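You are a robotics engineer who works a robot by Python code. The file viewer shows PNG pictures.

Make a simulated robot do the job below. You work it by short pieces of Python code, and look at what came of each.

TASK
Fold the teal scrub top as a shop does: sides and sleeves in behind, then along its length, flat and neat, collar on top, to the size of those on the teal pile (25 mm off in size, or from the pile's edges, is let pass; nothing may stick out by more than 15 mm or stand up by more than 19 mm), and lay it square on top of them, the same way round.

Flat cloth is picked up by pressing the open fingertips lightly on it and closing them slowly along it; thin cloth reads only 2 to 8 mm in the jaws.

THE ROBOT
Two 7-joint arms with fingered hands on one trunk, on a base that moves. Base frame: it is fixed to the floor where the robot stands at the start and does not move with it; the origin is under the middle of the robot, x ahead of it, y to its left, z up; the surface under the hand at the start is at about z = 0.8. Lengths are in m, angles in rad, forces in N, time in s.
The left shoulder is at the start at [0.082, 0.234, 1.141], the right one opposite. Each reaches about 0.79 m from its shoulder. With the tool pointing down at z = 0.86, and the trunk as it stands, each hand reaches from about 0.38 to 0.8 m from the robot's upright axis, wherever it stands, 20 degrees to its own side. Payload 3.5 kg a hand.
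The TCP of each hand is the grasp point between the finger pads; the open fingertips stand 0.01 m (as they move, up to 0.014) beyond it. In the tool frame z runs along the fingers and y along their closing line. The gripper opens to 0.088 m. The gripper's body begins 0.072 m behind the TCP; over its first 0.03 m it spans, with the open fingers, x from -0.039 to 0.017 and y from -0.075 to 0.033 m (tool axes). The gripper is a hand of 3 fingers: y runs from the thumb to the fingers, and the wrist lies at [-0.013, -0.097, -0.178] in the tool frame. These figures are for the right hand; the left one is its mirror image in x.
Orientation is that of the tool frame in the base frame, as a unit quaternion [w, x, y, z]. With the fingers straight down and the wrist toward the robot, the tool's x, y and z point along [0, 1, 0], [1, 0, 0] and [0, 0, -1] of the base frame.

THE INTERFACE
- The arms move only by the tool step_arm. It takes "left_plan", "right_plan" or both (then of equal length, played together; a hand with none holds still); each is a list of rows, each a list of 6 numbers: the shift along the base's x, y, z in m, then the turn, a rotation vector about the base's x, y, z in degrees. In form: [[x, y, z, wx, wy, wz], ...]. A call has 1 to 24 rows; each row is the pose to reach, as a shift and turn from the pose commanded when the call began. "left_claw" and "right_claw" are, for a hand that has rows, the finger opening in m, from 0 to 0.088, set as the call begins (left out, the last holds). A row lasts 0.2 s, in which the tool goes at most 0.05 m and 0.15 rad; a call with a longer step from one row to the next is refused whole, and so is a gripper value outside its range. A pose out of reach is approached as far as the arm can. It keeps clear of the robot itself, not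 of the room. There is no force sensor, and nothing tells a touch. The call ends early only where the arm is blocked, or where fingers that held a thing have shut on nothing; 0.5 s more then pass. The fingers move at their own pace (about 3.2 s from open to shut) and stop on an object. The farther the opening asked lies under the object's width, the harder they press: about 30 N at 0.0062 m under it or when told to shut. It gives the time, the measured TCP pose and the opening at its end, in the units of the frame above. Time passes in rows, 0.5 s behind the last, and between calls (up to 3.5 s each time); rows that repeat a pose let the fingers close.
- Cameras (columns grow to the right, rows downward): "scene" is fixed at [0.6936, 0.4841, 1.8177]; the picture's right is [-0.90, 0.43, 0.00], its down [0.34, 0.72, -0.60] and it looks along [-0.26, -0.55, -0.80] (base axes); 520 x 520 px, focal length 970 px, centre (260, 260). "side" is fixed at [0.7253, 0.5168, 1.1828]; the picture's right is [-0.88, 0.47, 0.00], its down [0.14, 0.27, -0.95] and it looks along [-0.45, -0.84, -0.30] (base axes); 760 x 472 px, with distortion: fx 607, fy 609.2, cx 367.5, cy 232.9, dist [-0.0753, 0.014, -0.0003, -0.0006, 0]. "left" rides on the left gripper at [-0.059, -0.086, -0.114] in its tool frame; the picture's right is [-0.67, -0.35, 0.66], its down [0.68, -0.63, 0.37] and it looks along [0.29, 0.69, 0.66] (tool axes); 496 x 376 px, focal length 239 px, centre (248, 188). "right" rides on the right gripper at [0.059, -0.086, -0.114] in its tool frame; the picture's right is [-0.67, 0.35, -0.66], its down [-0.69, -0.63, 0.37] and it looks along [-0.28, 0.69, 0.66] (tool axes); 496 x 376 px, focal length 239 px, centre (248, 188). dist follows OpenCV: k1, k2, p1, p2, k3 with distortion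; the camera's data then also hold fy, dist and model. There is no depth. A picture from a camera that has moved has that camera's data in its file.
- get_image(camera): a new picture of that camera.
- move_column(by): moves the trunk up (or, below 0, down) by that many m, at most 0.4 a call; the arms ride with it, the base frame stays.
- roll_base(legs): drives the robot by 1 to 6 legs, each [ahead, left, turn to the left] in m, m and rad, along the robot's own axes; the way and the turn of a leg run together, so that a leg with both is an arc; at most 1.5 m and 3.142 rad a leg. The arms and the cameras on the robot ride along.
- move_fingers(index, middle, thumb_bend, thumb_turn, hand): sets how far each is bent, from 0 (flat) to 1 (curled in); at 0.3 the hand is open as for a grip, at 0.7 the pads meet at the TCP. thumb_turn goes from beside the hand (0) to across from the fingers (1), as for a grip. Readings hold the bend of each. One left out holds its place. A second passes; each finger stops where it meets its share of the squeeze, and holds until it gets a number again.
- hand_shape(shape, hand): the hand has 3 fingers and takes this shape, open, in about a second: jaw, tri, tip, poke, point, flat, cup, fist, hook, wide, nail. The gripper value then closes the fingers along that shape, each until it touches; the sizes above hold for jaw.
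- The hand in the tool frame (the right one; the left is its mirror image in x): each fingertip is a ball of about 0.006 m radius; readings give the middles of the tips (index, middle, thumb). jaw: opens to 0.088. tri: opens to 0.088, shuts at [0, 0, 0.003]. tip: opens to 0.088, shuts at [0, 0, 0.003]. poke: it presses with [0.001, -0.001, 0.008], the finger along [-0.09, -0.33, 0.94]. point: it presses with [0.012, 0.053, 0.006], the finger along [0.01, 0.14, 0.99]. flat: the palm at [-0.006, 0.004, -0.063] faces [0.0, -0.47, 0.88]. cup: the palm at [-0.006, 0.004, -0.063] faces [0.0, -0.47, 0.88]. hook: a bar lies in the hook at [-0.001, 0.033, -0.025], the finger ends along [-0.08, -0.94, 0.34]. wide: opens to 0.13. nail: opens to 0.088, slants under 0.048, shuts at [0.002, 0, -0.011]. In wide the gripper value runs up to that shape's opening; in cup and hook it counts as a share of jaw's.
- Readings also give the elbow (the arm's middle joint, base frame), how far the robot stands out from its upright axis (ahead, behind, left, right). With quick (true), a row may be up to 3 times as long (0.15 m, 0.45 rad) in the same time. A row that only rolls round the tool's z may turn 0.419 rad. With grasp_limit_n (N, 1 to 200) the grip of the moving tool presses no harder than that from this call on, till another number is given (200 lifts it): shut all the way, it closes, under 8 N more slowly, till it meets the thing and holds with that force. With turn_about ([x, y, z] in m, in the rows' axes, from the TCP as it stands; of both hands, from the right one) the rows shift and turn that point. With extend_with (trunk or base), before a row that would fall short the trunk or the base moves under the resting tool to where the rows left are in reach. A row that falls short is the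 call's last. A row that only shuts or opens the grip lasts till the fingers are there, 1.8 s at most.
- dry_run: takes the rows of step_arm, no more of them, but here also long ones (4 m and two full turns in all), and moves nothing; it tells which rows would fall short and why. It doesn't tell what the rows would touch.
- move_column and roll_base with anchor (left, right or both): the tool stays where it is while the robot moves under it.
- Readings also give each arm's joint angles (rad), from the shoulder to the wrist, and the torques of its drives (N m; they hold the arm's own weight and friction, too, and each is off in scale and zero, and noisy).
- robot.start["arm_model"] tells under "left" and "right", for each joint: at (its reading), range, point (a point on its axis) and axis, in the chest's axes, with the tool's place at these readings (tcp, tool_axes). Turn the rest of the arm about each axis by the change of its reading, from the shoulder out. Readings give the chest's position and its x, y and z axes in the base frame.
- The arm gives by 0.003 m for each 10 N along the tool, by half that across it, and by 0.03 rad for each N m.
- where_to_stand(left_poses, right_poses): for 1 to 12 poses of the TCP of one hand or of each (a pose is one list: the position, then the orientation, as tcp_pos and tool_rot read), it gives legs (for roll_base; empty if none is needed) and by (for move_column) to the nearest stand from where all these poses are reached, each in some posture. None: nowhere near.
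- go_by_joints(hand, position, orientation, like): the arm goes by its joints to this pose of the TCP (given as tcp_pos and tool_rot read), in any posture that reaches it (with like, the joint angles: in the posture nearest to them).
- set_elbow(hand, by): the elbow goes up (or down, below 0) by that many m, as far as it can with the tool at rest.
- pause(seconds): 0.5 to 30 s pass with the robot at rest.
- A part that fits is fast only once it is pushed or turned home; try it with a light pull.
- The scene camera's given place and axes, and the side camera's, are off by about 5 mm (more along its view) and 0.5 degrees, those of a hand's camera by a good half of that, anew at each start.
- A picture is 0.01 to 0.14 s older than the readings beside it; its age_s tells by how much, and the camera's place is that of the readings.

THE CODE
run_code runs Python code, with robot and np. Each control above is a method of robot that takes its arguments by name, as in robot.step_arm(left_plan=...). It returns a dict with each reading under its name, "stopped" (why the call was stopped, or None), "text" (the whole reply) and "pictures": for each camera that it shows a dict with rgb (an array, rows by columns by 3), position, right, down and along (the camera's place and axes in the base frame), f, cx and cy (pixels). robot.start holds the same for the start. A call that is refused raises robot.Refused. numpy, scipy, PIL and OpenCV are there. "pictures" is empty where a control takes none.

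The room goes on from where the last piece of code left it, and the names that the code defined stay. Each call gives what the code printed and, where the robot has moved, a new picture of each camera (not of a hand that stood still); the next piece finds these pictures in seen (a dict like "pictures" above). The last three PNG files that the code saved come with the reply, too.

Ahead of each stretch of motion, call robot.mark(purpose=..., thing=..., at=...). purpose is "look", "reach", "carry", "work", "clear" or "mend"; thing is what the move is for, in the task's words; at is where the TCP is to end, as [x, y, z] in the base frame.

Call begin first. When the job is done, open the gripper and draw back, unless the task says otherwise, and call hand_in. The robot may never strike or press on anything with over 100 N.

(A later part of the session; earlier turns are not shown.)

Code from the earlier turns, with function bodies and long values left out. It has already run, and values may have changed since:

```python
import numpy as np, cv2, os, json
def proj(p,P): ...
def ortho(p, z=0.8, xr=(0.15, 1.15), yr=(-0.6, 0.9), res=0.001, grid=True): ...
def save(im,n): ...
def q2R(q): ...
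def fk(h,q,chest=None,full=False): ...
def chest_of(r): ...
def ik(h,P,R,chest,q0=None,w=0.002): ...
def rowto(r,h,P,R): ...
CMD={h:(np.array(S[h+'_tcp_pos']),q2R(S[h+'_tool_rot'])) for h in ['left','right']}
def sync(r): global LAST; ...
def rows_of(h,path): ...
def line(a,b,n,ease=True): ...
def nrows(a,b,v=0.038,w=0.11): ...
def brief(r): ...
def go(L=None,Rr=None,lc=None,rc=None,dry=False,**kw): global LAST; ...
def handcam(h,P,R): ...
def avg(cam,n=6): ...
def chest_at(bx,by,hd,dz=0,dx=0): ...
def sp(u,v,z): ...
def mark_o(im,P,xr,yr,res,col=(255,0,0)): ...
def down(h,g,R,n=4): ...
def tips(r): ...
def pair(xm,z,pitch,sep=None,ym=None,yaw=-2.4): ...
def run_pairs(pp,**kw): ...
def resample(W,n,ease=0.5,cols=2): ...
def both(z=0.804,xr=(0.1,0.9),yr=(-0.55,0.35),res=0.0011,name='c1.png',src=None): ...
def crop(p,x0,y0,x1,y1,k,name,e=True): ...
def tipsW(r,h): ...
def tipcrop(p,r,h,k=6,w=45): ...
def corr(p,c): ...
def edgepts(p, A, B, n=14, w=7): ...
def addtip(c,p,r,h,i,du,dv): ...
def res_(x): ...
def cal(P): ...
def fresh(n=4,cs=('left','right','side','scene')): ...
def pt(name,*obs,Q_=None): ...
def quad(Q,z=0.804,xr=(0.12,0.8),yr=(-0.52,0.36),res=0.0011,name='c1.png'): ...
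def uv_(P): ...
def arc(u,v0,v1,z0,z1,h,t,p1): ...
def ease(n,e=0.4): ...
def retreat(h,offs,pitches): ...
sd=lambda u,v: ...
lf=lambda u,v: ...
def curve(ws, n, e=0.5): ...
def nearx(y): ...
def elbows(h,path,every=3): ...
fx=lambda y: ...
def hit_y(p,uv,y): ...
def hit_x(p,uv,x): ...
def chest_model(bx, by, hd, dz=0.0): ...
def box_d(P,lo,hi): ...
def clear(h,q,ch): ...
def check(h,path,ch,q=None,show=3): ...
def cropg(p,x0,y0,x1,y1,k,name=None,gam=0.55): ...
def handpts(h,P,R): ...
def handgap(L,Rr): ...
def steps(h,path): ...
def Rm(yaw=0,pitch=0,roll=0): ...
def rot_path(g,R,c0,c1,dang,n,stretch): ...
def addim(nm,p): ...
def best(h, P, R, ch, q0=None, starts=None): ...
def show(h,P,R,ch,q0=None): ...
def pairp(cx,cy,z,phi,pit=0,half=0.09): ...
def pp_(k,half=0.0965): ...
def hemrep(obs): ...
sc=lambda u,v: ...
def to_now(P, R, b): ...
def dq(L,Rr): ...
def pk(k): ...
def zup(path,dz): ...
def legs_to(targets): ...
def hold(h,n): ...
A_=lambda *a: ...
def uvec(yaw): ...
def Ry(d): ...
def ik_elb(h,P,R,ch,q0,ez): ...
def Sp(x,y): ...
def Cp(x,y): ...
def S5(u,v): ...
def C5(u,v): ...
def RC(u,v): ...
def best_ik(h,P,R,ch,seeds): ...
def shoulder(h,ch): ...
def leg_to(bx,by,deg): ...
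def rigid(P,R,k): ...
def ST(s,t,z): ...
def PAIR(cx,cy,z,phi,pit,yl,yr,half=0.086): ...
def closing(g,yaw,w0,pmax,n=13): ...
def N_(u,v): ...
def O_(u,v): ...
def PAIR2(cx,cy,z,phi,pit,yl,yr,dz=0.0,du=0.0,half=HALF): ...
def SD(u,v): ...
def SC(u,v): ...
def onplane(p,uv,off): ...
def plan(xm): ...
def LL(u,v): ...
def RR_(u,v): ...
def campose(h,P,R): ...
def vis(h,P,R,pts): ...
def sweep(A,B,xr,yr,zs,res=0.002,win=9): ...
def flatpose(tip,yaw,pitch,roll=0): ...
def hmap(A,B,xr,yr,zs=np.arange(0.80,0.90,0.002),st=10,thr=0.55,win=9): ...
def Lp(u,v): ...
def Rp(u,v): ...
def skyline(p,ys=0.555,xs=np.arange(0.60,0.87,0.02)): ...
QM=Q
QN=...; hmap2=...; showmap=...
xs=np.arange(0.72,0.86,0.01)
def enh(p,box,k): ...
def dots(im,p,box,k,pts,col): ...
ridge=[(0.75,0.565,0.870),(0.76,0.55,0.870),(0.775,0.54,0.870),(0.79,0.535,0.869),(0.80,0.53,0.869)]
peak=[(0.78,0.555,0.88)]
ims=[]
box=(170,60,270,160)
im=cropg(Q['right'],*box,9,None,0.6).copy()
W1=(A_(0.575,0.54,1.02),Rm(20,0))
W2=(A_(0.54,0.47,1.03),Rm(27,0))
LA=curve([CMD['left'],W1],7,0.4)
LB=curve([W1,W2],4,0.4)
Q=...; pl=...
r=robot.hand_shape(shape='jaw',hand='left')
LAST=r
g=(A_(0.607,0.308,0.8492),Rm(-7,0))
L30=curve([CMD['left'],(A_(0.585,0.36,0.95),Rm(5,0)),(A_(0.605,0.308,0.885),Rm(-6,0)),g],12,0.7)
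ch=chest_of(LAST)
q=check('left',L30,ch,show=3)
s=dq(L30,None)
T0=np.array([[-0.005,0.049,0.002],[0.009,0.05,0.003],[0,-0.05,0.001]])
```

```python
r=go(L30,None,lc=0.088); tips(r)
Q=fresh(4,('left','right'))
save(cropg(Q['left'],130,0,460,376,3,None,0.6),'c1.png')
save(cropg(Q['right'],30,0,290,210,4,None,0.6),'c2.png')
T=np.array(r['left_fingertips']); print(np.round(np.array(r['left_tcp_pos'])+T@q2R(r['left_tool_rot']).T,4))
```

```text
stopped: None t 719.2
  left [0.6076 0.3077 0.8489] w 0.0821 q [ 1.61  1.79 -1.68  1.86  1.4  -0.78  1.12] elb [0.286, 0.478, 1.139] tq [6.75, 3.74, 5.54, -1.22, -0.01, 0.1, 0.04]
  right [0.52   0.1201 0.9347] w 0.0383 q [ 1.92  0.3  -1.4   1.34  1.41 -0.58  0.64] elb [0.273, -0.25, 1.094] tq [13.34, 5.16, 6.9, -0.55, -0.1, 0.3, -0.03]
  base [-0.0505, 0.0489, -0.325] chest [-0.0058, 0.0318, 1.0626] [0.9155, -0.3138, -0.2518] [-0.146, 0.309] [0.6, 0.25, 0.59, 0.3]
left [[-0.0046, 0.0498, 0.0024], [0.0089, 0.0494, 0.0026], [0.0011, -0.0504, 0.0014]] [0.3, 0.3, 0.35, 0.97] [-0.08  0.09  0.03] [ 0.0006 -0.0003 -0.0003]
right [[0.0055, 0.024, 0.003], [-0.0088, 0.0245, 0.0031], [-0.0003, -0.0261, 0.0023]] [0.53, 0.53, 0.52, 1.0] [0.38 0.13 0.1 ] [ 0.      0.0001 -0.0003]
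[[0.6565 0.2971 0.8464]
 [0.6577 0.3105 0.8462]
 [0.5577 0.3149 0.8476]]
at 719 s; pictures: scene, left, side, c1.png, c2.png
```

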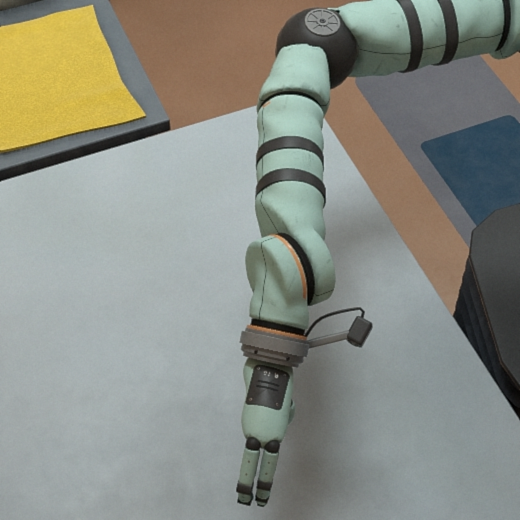

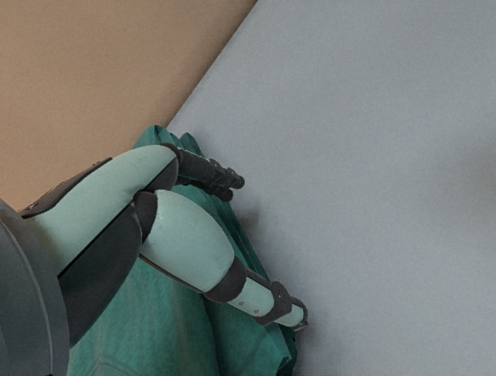

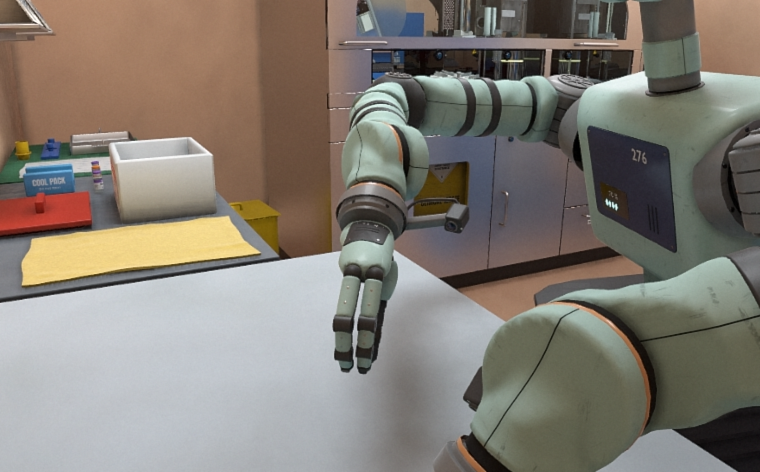

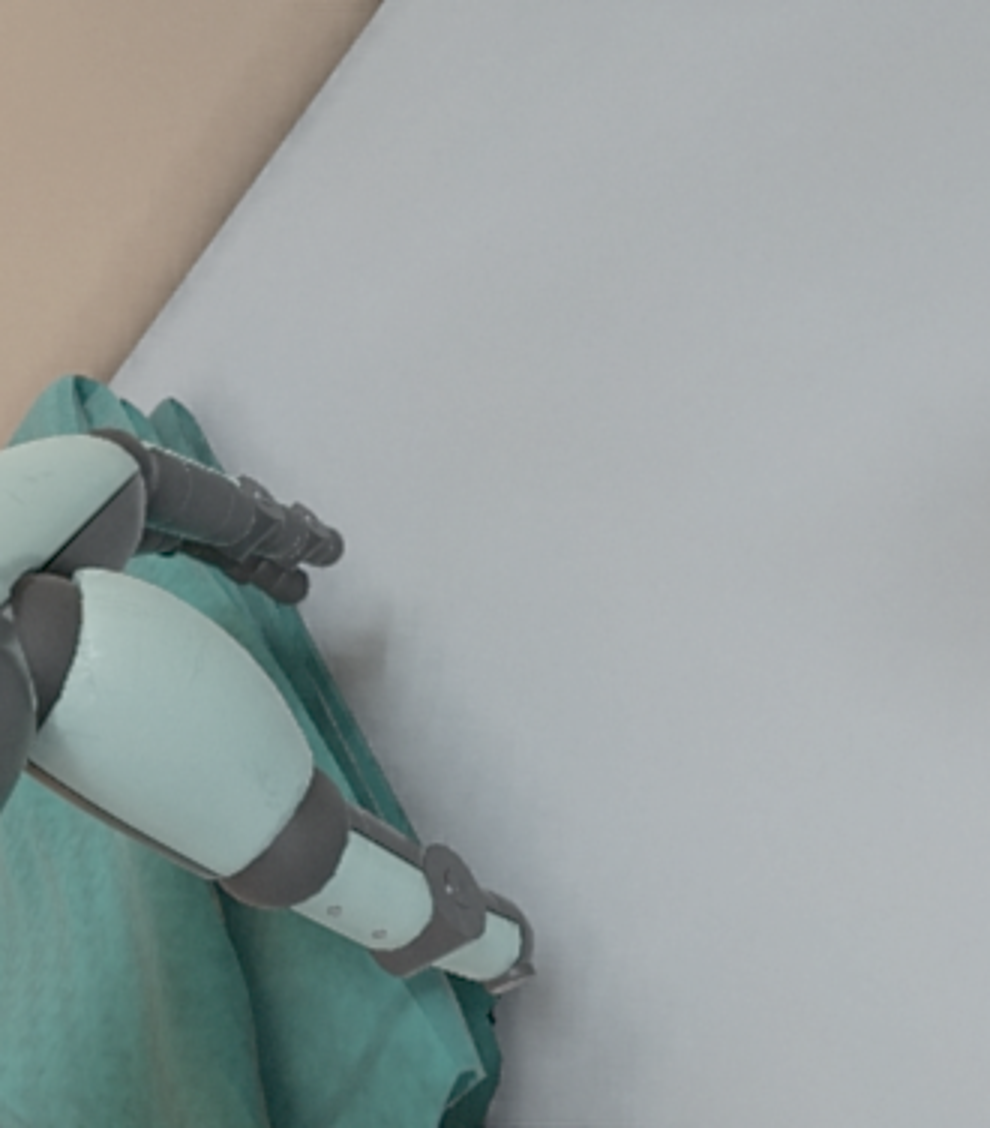

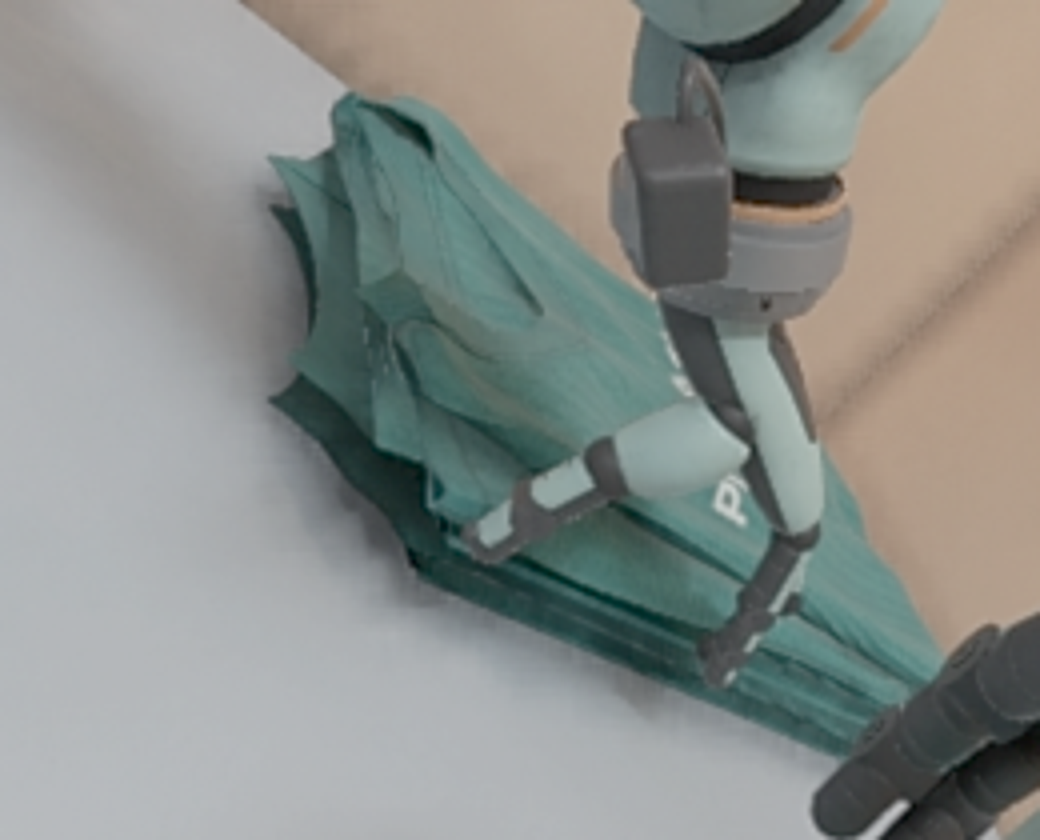

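```python
P,R=CMD['left']
robot.mark(purpose="work",thing="right edge of the teal scrub top",at=(P+A_(0,0.031,0)).tolist())
r=go(line((P,R),(P+A_(0,0.031,0),R),6),None); tips(r)
Q=fresh(4,('left','right'))
save(cropg(Q['left'],130,60,400,376,3,None,0.6),'c1.png')
save(cropg(Q['right'],30,0,290,210,4,None,0.6),'c2.png')
```

```text
stopped: None t 720.7
  left [0.6079 0.3381 0.8499] w 0.0821 q [ 1.58  1.84 -1.68  1.82  1.47 -0.72  0.98] elb [0.274, 0.485, 1.141] tq [5.88, 3.85, 5.34, -1.82, 0.05, 0.07, -0.02]
  right [0.5199 0.12   0.9348] w 0.0383 q [ 1.91  0.3  -1.4   1.34  1.41 -0.58  0.64] elb [0.273, -0.25, 1.094] tq [13.52, 4.68, 7.0, -0.64, -0.08, 0.29, -0.03]
  base [-0.0505, 0.0489, -0.325] chest [-0.006, 0.0318, 1.0626] [0.9156, -0.3138, -0.2516] [-0.146, 0.309] [0.59, 0.25, 0.59, 0.3]
left [[-0.0046, 0.0498, 0.0024], [0.0089, 0.0494, 0.0026], [-0.0015, -0.05, 0.0014]] [0.3, 0.3, 0.35, 0.97] [-0.08  0.09  0.03] [ 0.0009 -0.0009  0.0007]
right [[0.0055, 0.024, 0.003], [-0.0088, 0.0245, 0.0031], [-0.0003, -0.0261, 0.0023]] [0.53, 0.53, 0.52, 1.0] [0.38 0.13 0.1 ] [-0.0001  0.     -0.0002]
at 722 s; pictures: scene, left, side, c1.png, c2.png
```

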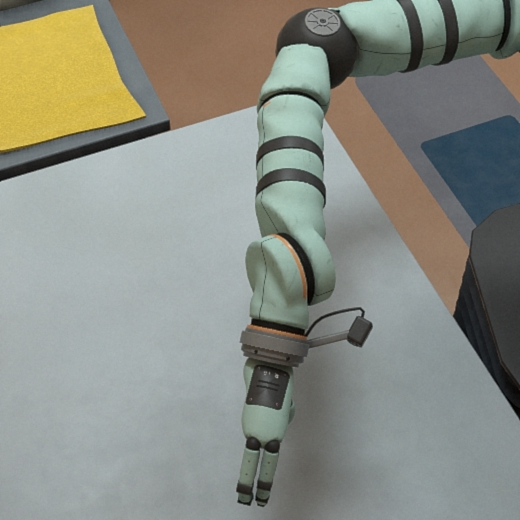

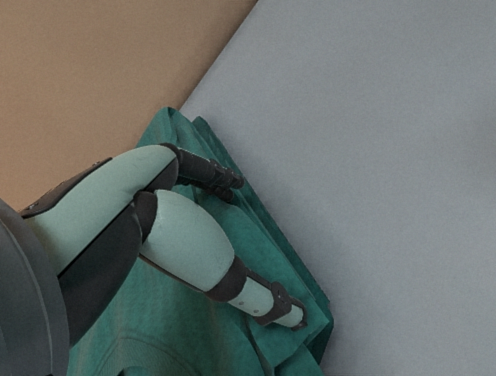

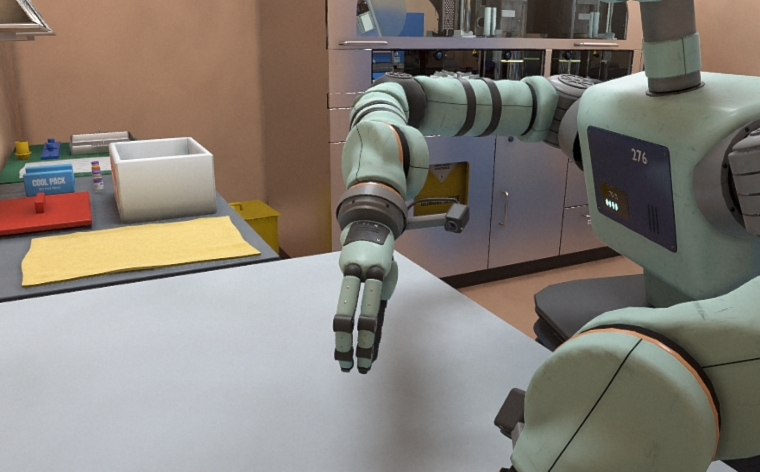

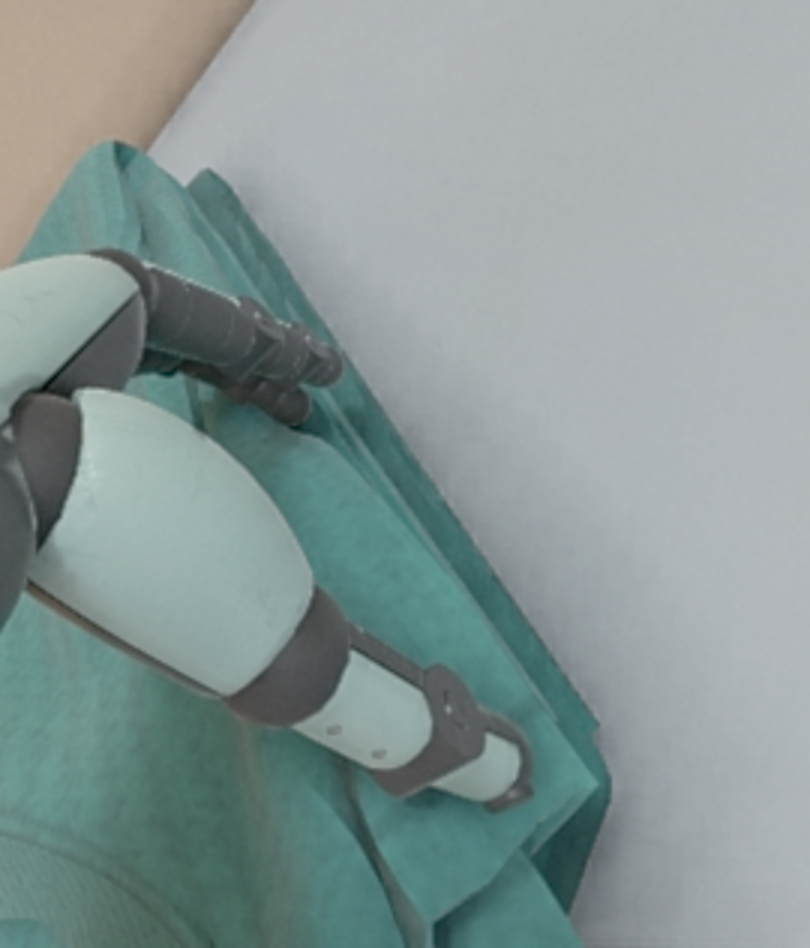

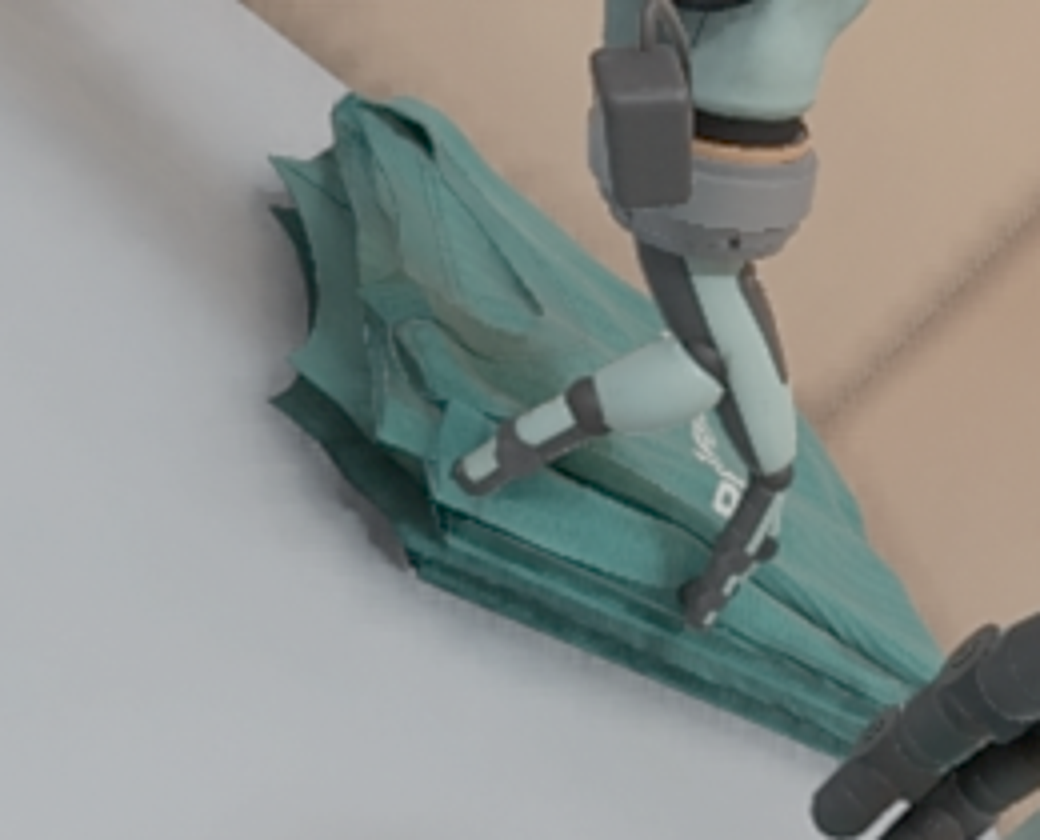

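```python
P,R=CMD['left']
V4=(A_(0.56,0.38,0.96),Rm(22,0))
L31=curve([(P,R),(P+A_(0,0,0.04),R),V4],7,0.5)
check('left',L31,ch,show=0); s=dq(L31,None); print(s); steps('left',L31)
if s.startswith('every'):
    robot.mark(purpose="clear",thing="right edge of the teal scrub top",at=V4[0].tolist())
    r=go(L31,None); tips(r)
    Q=fresh(6,('left','right')); QR=Q
    save(cropg(Q['left'],190,20,450,330,4,None,0.6),'c1.png')
    save(cropg(Q['right'],30,0,290,210,4,None,0.6),'c2.png')
    o=ortho(Q['left'],0.85,(0.48,0.92),(0.28,0.68),0.0006)
    cv2.polylines(o,[np.array([[(0.68-y)/0.0006,(0.92-x)/0.0006] for x,y in pl]).astype(np.int32)],True,(255,60,60),1); save(o,'c3.png'); print(Q['left']['position'])
```

```text
left worst clear (cab,tab,wall,body) [0.11 0.12 0.21 0.17] maxerr 0.0
every row is in reach
left 7 max step 0.023 0.114
stopped: None t 723.8
  left [0.5612 0.3797 0.9603] w 0.0816 q [ 1.86  2.04 -1.6   2.    1.65 -1.41  1.58] elb [0.218, 0.506, 1.157] tq [4.13, 0.82, 5.62, -2.04, -0.02, -0.05, -0.03]
  right [0.52   0.1202 0.9347] w 0.0383 q [ 1.92  0.3  -1.4   1.34  1.41 -0.58  0.64] elb [0.273, -0.25, 1.093] tq [13.63, 5.44, 7.13, -0.41, -0.03, 0.24, -0.01]
  base [-0.0505, 0.0489, -0.325] chest [-0.0058, 0.0318, 1.0617] [0.9153, -0.3137, -0.2528] [-0.146, 0.309] [0.55, 0.25, 0.59, 0.3]
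left [[-0.0046, 0.0498, 0.0024], [0.0089, 0.0494, 0.0026], [0.0001, -0.0505, 0.0008]] [0.3, 0.3, 0.36, 0.97] [-0.09  0.06  0.17] [ 0.0012 -0.0003  0.0003]
right [[0.0055, 0.024, 0.003], [-0.0088, 0.0245, 0.0031], [-0.0003, -0.0261, 0.0023]] [0.53, 0.53, 0.52, 1.0] [0.38 0.13 0.1 ] [ 0.      0.0002 -0.0003]
[0.50728075 0.29526485 1.0709061 ]
at 729 s; pictures: scene, left, side, c1.png, c2.png, c3.png
```

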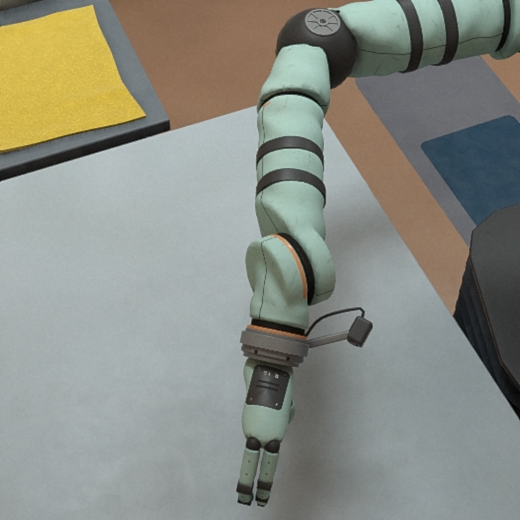

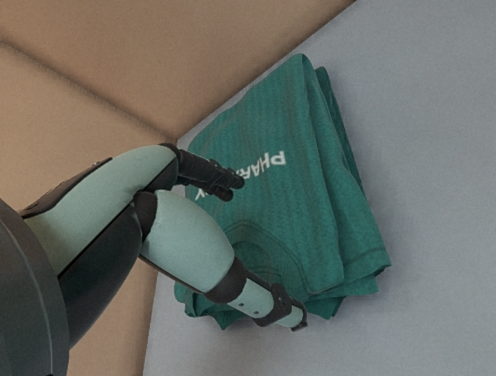

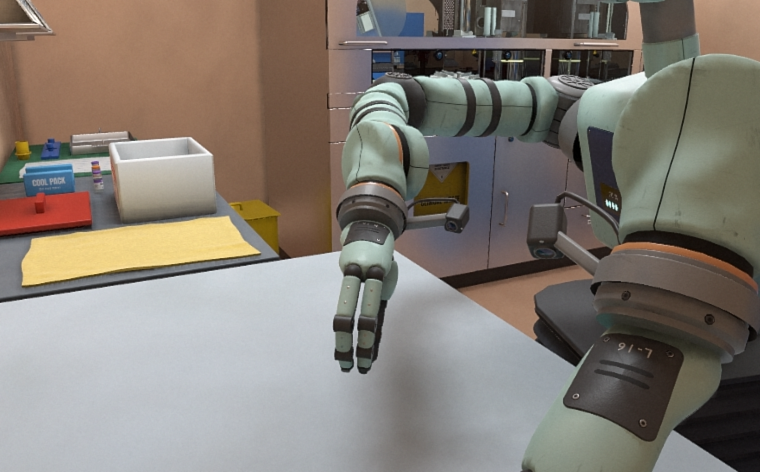

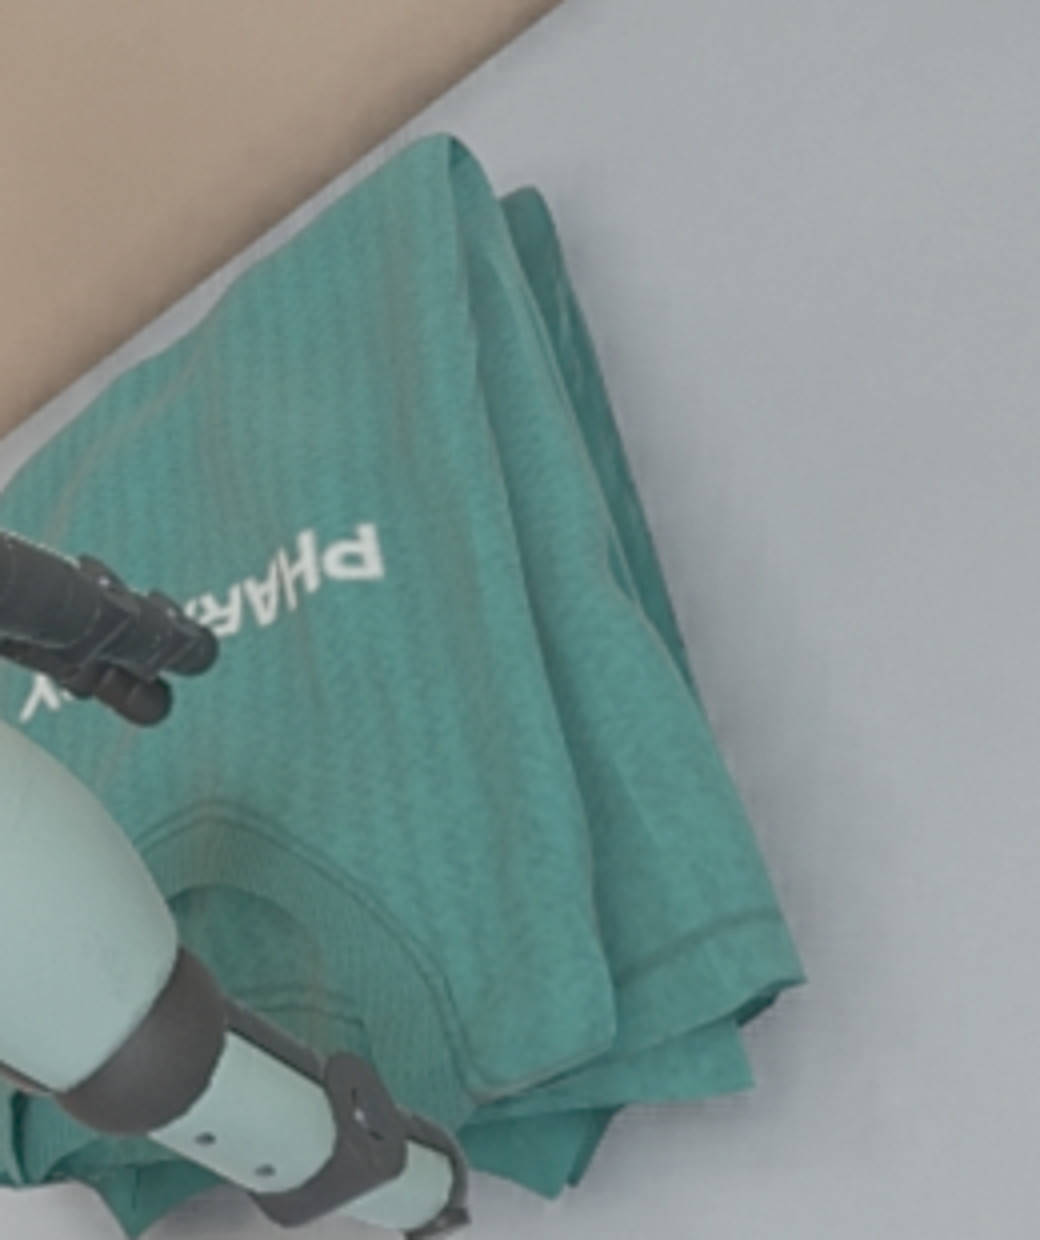

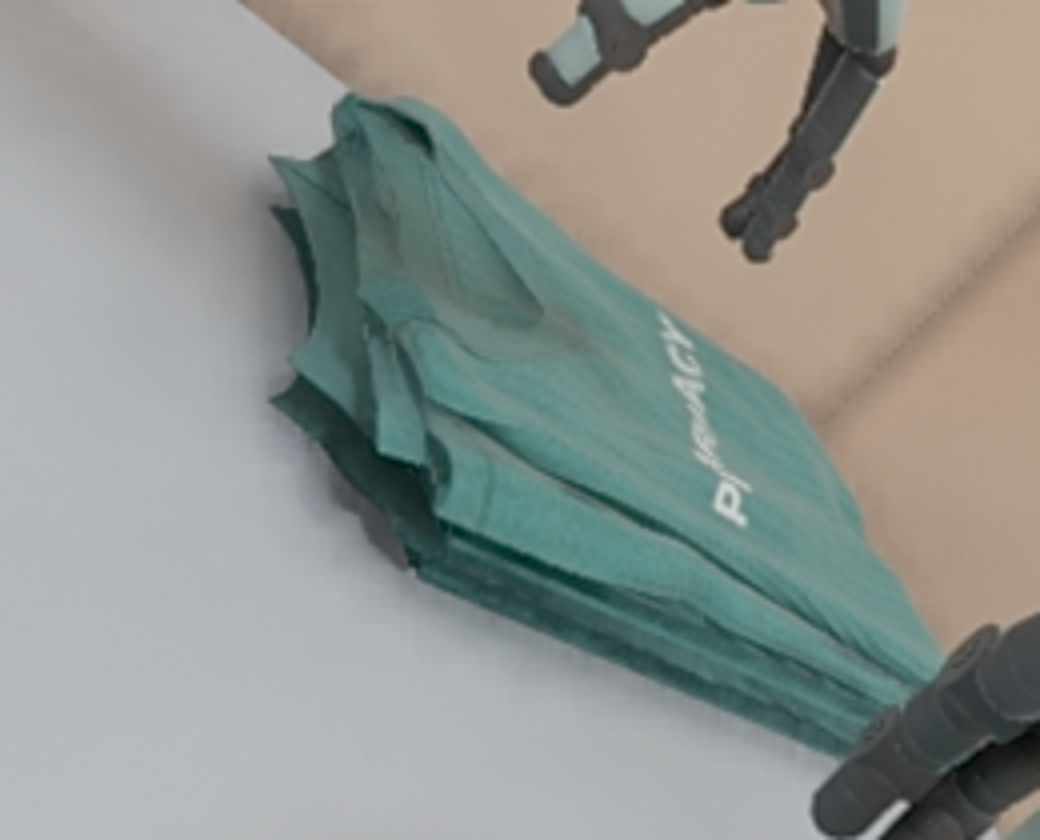

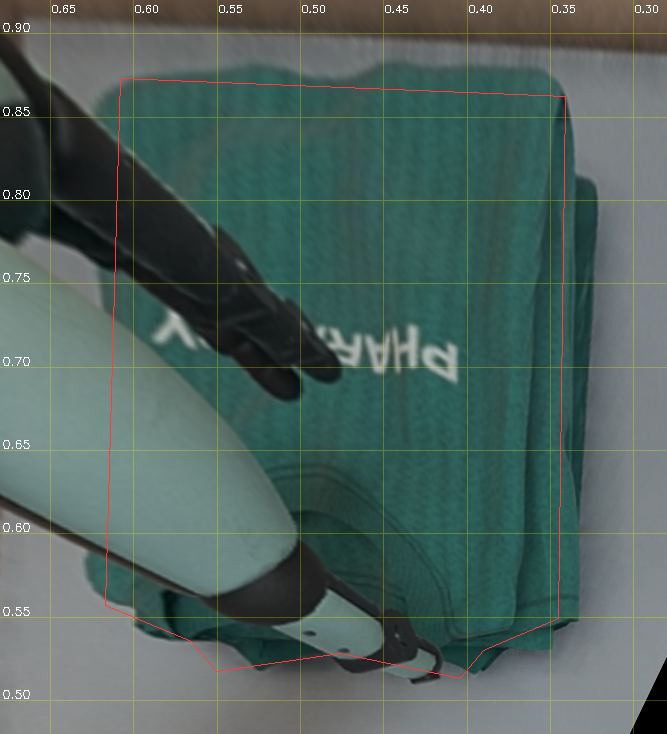

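```python
g=(A_(0.614,0.397,0.8565),Rm(0,1))
L32=curve([CMD['left'],(A_(0.608,0.396,0.895),Rm(2,1)),g],8,0.8)
check('left',L32,ch,show=0); s=dq(L32,None); print(s); steps('left',L32)
if s.startswith('every'):
    robot.mark(purpose="reach",thing="upper half of the teal scrub top",at=g[0].tolist())
    r=go(L32,None); tips(r)
    Q=fresh(4,('left','right')); QS=Q
    save(cropg(Q['left'],130,60,430,376,3,None,0.6),'c1.png')
    save(cropg(Q['right'],30,0,290,210,4,None,0.6),'c2.png')
```

```text
left worst clear (cab,tab,wall,body) [0.11 0.1  0.21 0.17] maxerr 0.0
every row is in reach
left 8 max step 0.02 0.082
stopped: None t 733.6
  left [0.6145 0.3967 0.8574] w 0.0816 q [ 1.64  1.9  -1.77  1.73  1.53 -0.69  0.92] elb [0.258, 0.493, 1.145] tq [4.52, 2.87, 4.53, -1.38, 0.09, 0.08, 0.02]
  right [0.5196 0.12   0.935 ] w 0.0383 q [ 1.92  0.3  -1.4   1.35  1.41 -0.58  0.64] elb [0.273, -0.25, 1.094] tq [12.86, 4.38, 6.84, -0.82, 0.0, 0.31, -0.08]
  base [-0.0505, 0.0489, -0.325] chest [-0.0061, 0.0317, 1.0619] [0.9154, -0.3136, -0.2523] [-0.146, 0.309] [0.58, 0.25, 0.6, 0.3]
left [[-0.0046, 0.0498, 0.0024], [0.0089, 0.0494, 0.0026], [0.0001, -0.0505, 0.0008]] [0.3, 0.3, 0.36, 0.97] [ 0.    0.03 -0.16] [ 0.0005 -0.0003  0.0009]
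right [[0.0055, 0.024, 0.003], [-0.0088, 0.0245, 0.0031], [-0.0003, -0.0261, 0.0023]] [0.53, 0.53, 0.52, 1.0] [0.38 0.13 0.1 ] [-0.0004  0.      0.    ]
at 737 s; pictures: scene, left, side, c1.png, c2.png
```

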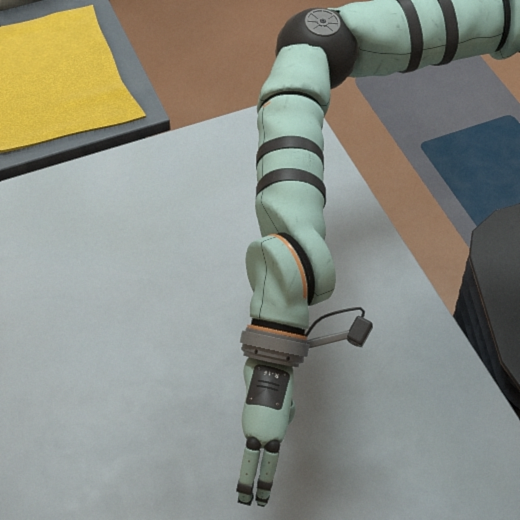

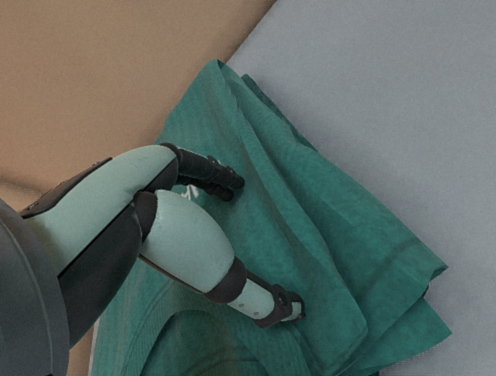

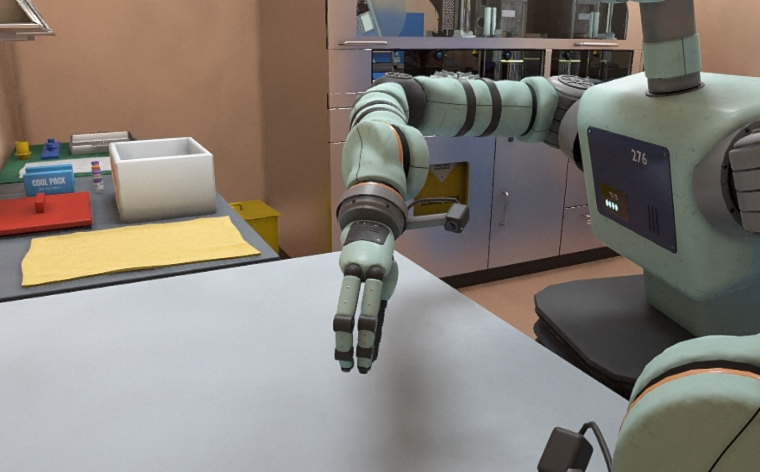

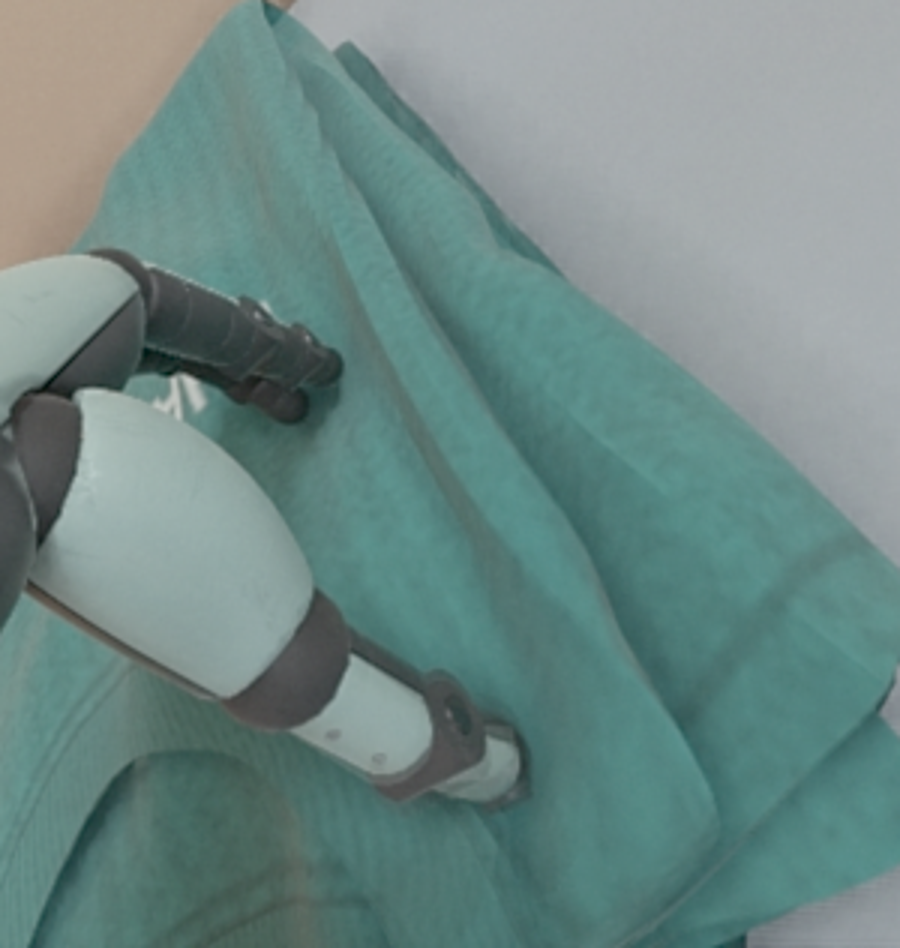

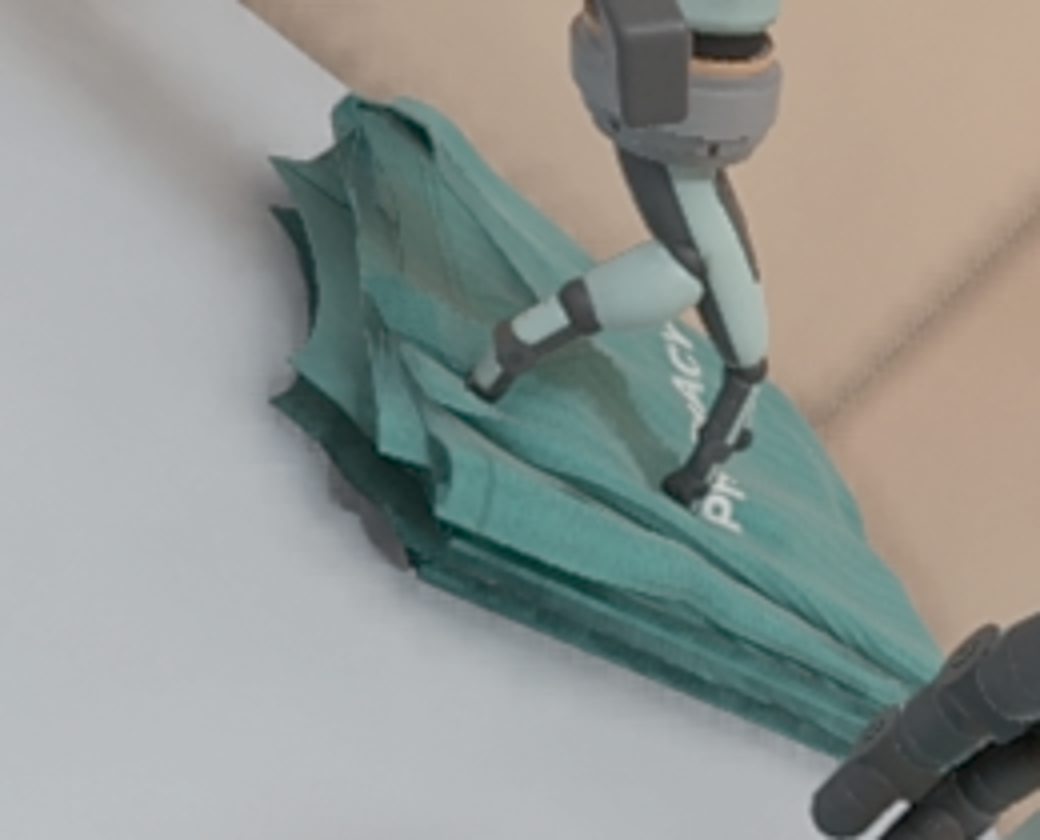

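```python
P,R=CMD['left']
robot.mark(purpose="work",thing="upper half of the teal scrub top",at=(P+A_(0.002,-0.024,-0.0015)).tolist())
Pa=P+A_(0,0,-0.0015)
r=go([(Pa,R)]+line((Pa,R),(Pa+A_(0.001,-0.012,0),Rm(2,1)),4),None); tips(r)
Q=fresh(4,('left','right'))
save(cropg(Q['left'],130,60,460,376,3,None,0.6),'c1.png')
save(cropg(Q['right'],30,0,290,210,4,None,0.6),'c2.png')
save(np.hstack([ortho(QS['left'],0.852,(0.5,0.75),(0.30,0.48),0.0004),ortho(Q['left'],0.852,(0.5,0.75),(0.30,0.48),0.0004)]),'c3.png')
```

```text
stopped: None t 739.7
  left [0.6161 0.386  0.8571] w 0.0752 q [ 1.64  1.88 -1.76  1.75  1.45 -0.73  1.06] elb [0.263, 0.49, 1.144] tq [5.1, 1.61, 4.68, -0.55, 0.42, 0.24, -0.01]
  right [0.5196 0.1202 0.9349] w 0.0383 q [ 1.92  0.3  -1.4   1.35  1.41 -0.58  0.64] elb [0.273, -0.25, 1.093] tq [13.54, 5.18, 6.93, -0.58, -0.09, 0.29, -0.05]
  base [-0.0505, 0.0489, -0.325] chest [-0.0062, 0.032, 1.0618] [0.9154, -0.3137, -0.2522] [-0.146, 0.309] [0.58, 0.25, 0.6, 0.3]
left [[-0.0051, 0.0425, 0.0037], [0.0089, 0.0494, 0.0026], [-0.0004, -0.0458, 0.0009]] [0.37, 0.3, 0.38, 0.98] [-0.1  -0.22  0.11] [0.0011 0.001  0.0021]
right [[0.0055, 0.024, 0.003], [-0.0088, 0.0245, 0.0031], [-0.0003, -0.0261, 0.0023]] [0.53, 0.53, 0.52, 1.0] [0.38 0.13 0.1 ] [-0.0004  0.0002 -0.0001]
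at 743 s; pictures: scene, left, side, c1.png, c2.png, c3.png
```

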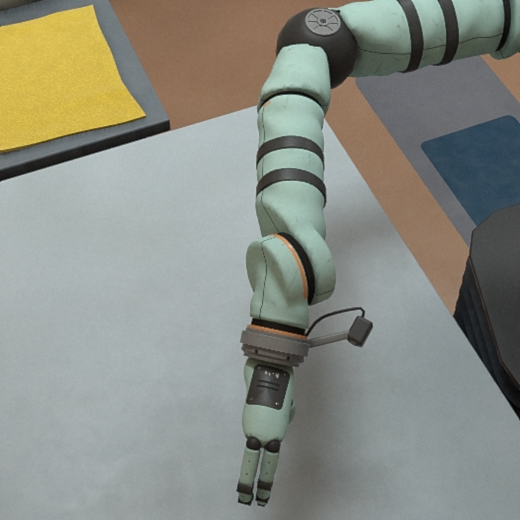

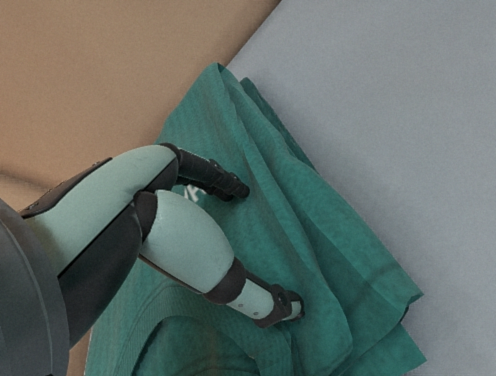

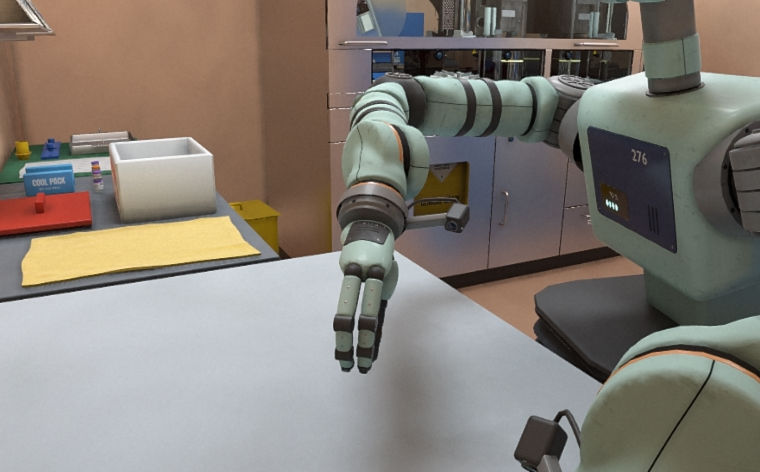

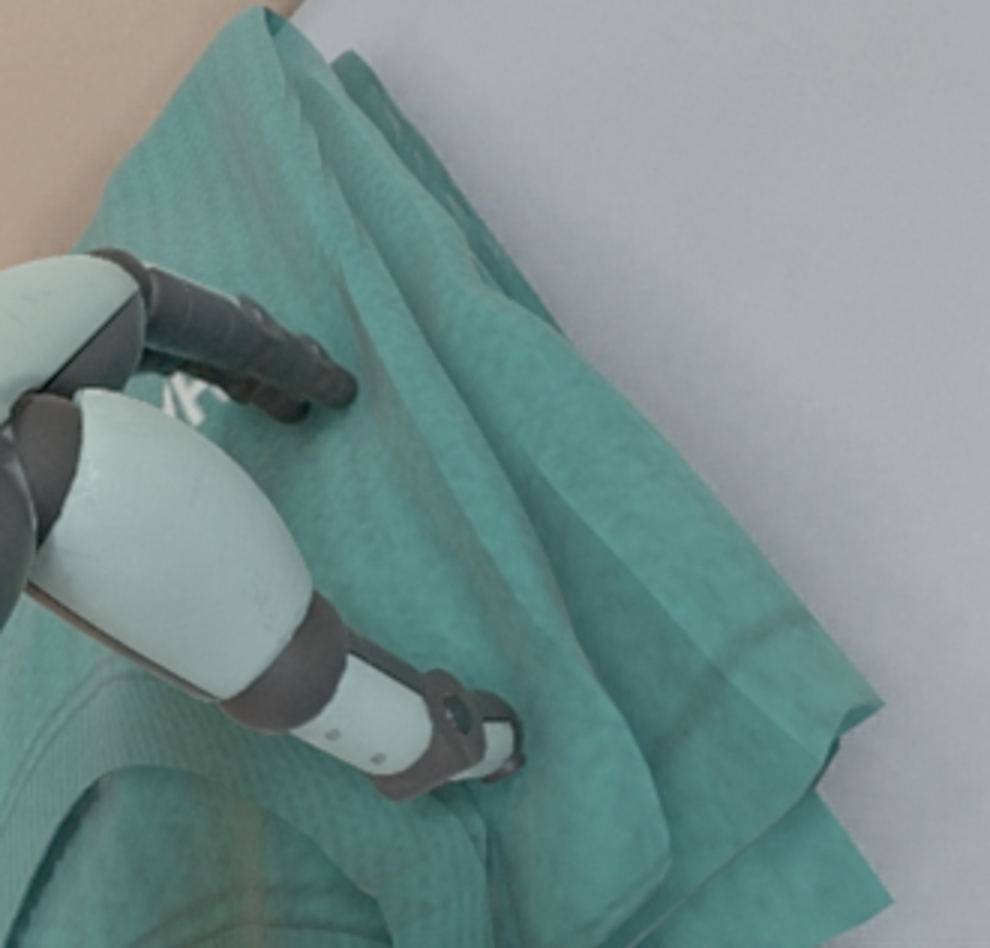

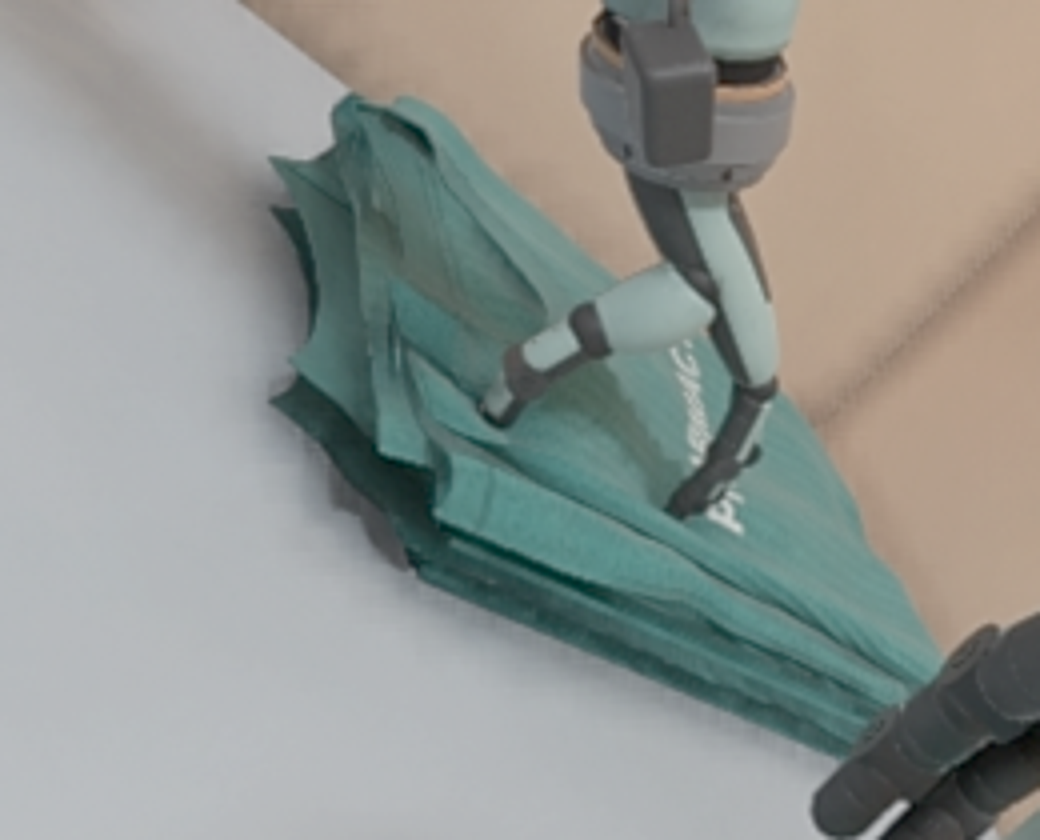

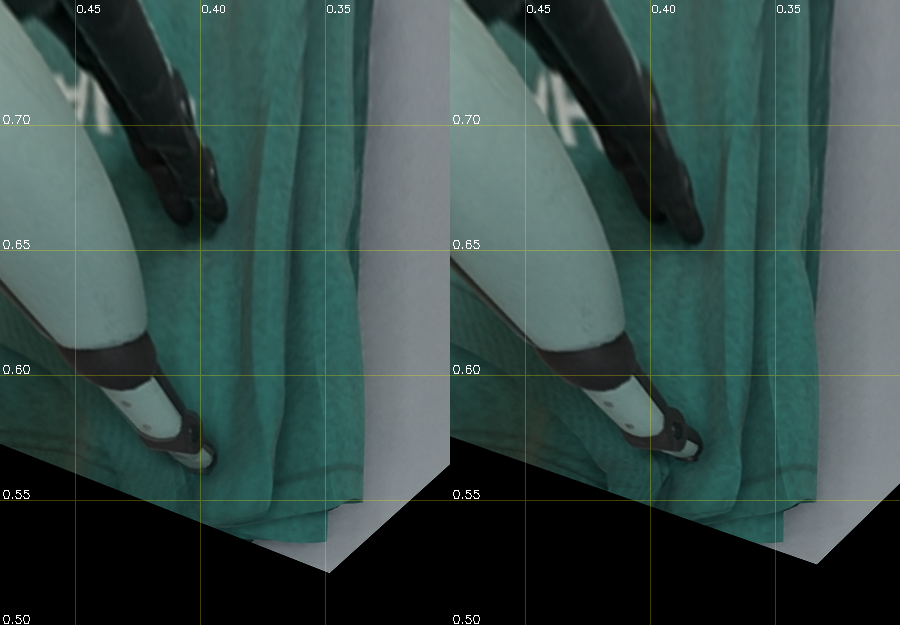

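```python
P,R=CMD['left']
Pb=P+A_(-0.005,-0.014,0.0005); Rb=Rm(4,1)
V5=(A_(0.555,0.375,0.95),Rm(18,0))
L33=line((P,R),(Pb,Rb),4)+curve([(Pb,Rb),(Pb+A_(0,0,0.035),Rb),V5],7,0.5)
check('left',L33,ch,show=0); s=dq(L33,None); print(s); steps('left',L33)
if s.startswith('every'):
    r=go(L33,None); tips(r)
    Q=fresh(6,('left','right')); QT=Q
    save(cropg(Q['left'],170,20,450,350,3,None,0.6),'c1.png')
    save(cropg(Q['right'],30,0,290,210,4,None,0.6),'c2.png')
    o=ortho(Q['left'],0.852,(0.48,0.92),(0.28,0.68),0.0006)
    cv2.polylines(o,[np.array([[(0.68-y)/0.0006,(0.92-x)/0.0006] for x,y in pl]).astype(np.int32)],True,(255,60,60),1); save(o,'c3.png'); print(Q['left']['position'])
```

```text
left worst clear (cab,tab,wall,body) [0.11 0.1  0.21 0.17] maxerr 0.0
every row is in reach
left 11 max step 0.021 0.062
stopped: None t 749.9
  left [0.5561 0.3743 0.9505] w 0.0823 q [ 1.77  2.06 -1.55  2.03  1.63 -1.32  1.51] elb [0.213, 0.507, 1.159] tq [4.08, 1.56, 5.68, -1.97, -0.01, 0.02, -0.03]
  right [0.5199 0.1201 0.9347] w 0.0383 q [ 1.92  0.3  -1.4   1.34  1.41 -0.58  0.64] elb [0.273, -0.25, 1.093] tq [13.58, 4.55, 6.94, -0.58, -0.1, 0.3, -0.01]
  base [-0.0505, 0.0489, -0.325] chest [-0.0059, 0.0318, 1.0618] [0.9153, -0.3137, -0.2526] [-0.146, 0.309] [0.55, 0.25, 0.59, 0.3]
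left [[-0.0053, 0.0496, 0.0031], [0.0089, 0.0504, 0.0035], [-0.0001, -0.0503, 0.0011]] [0.31, 0.3, 0.34, 0.97] [-0.12  0.23 -0.02] [ 0.0011 -0.0007  0.0005]
right [[0.0055, 0.024, 0.003], [-0.0088, 0.0245, 0.0031], [-0.0003, -0.0261, 0.0023]] [0.53, 0.53, 0.52, 1.0] [0.38 0.13 0.1 ] [-0.0001  0.0001 -0.0003]
[0.49666761 0.29414923 1.06159733]
at 750 s; pictures: scene, left, side, c1.png, c2.png, c3.png
```

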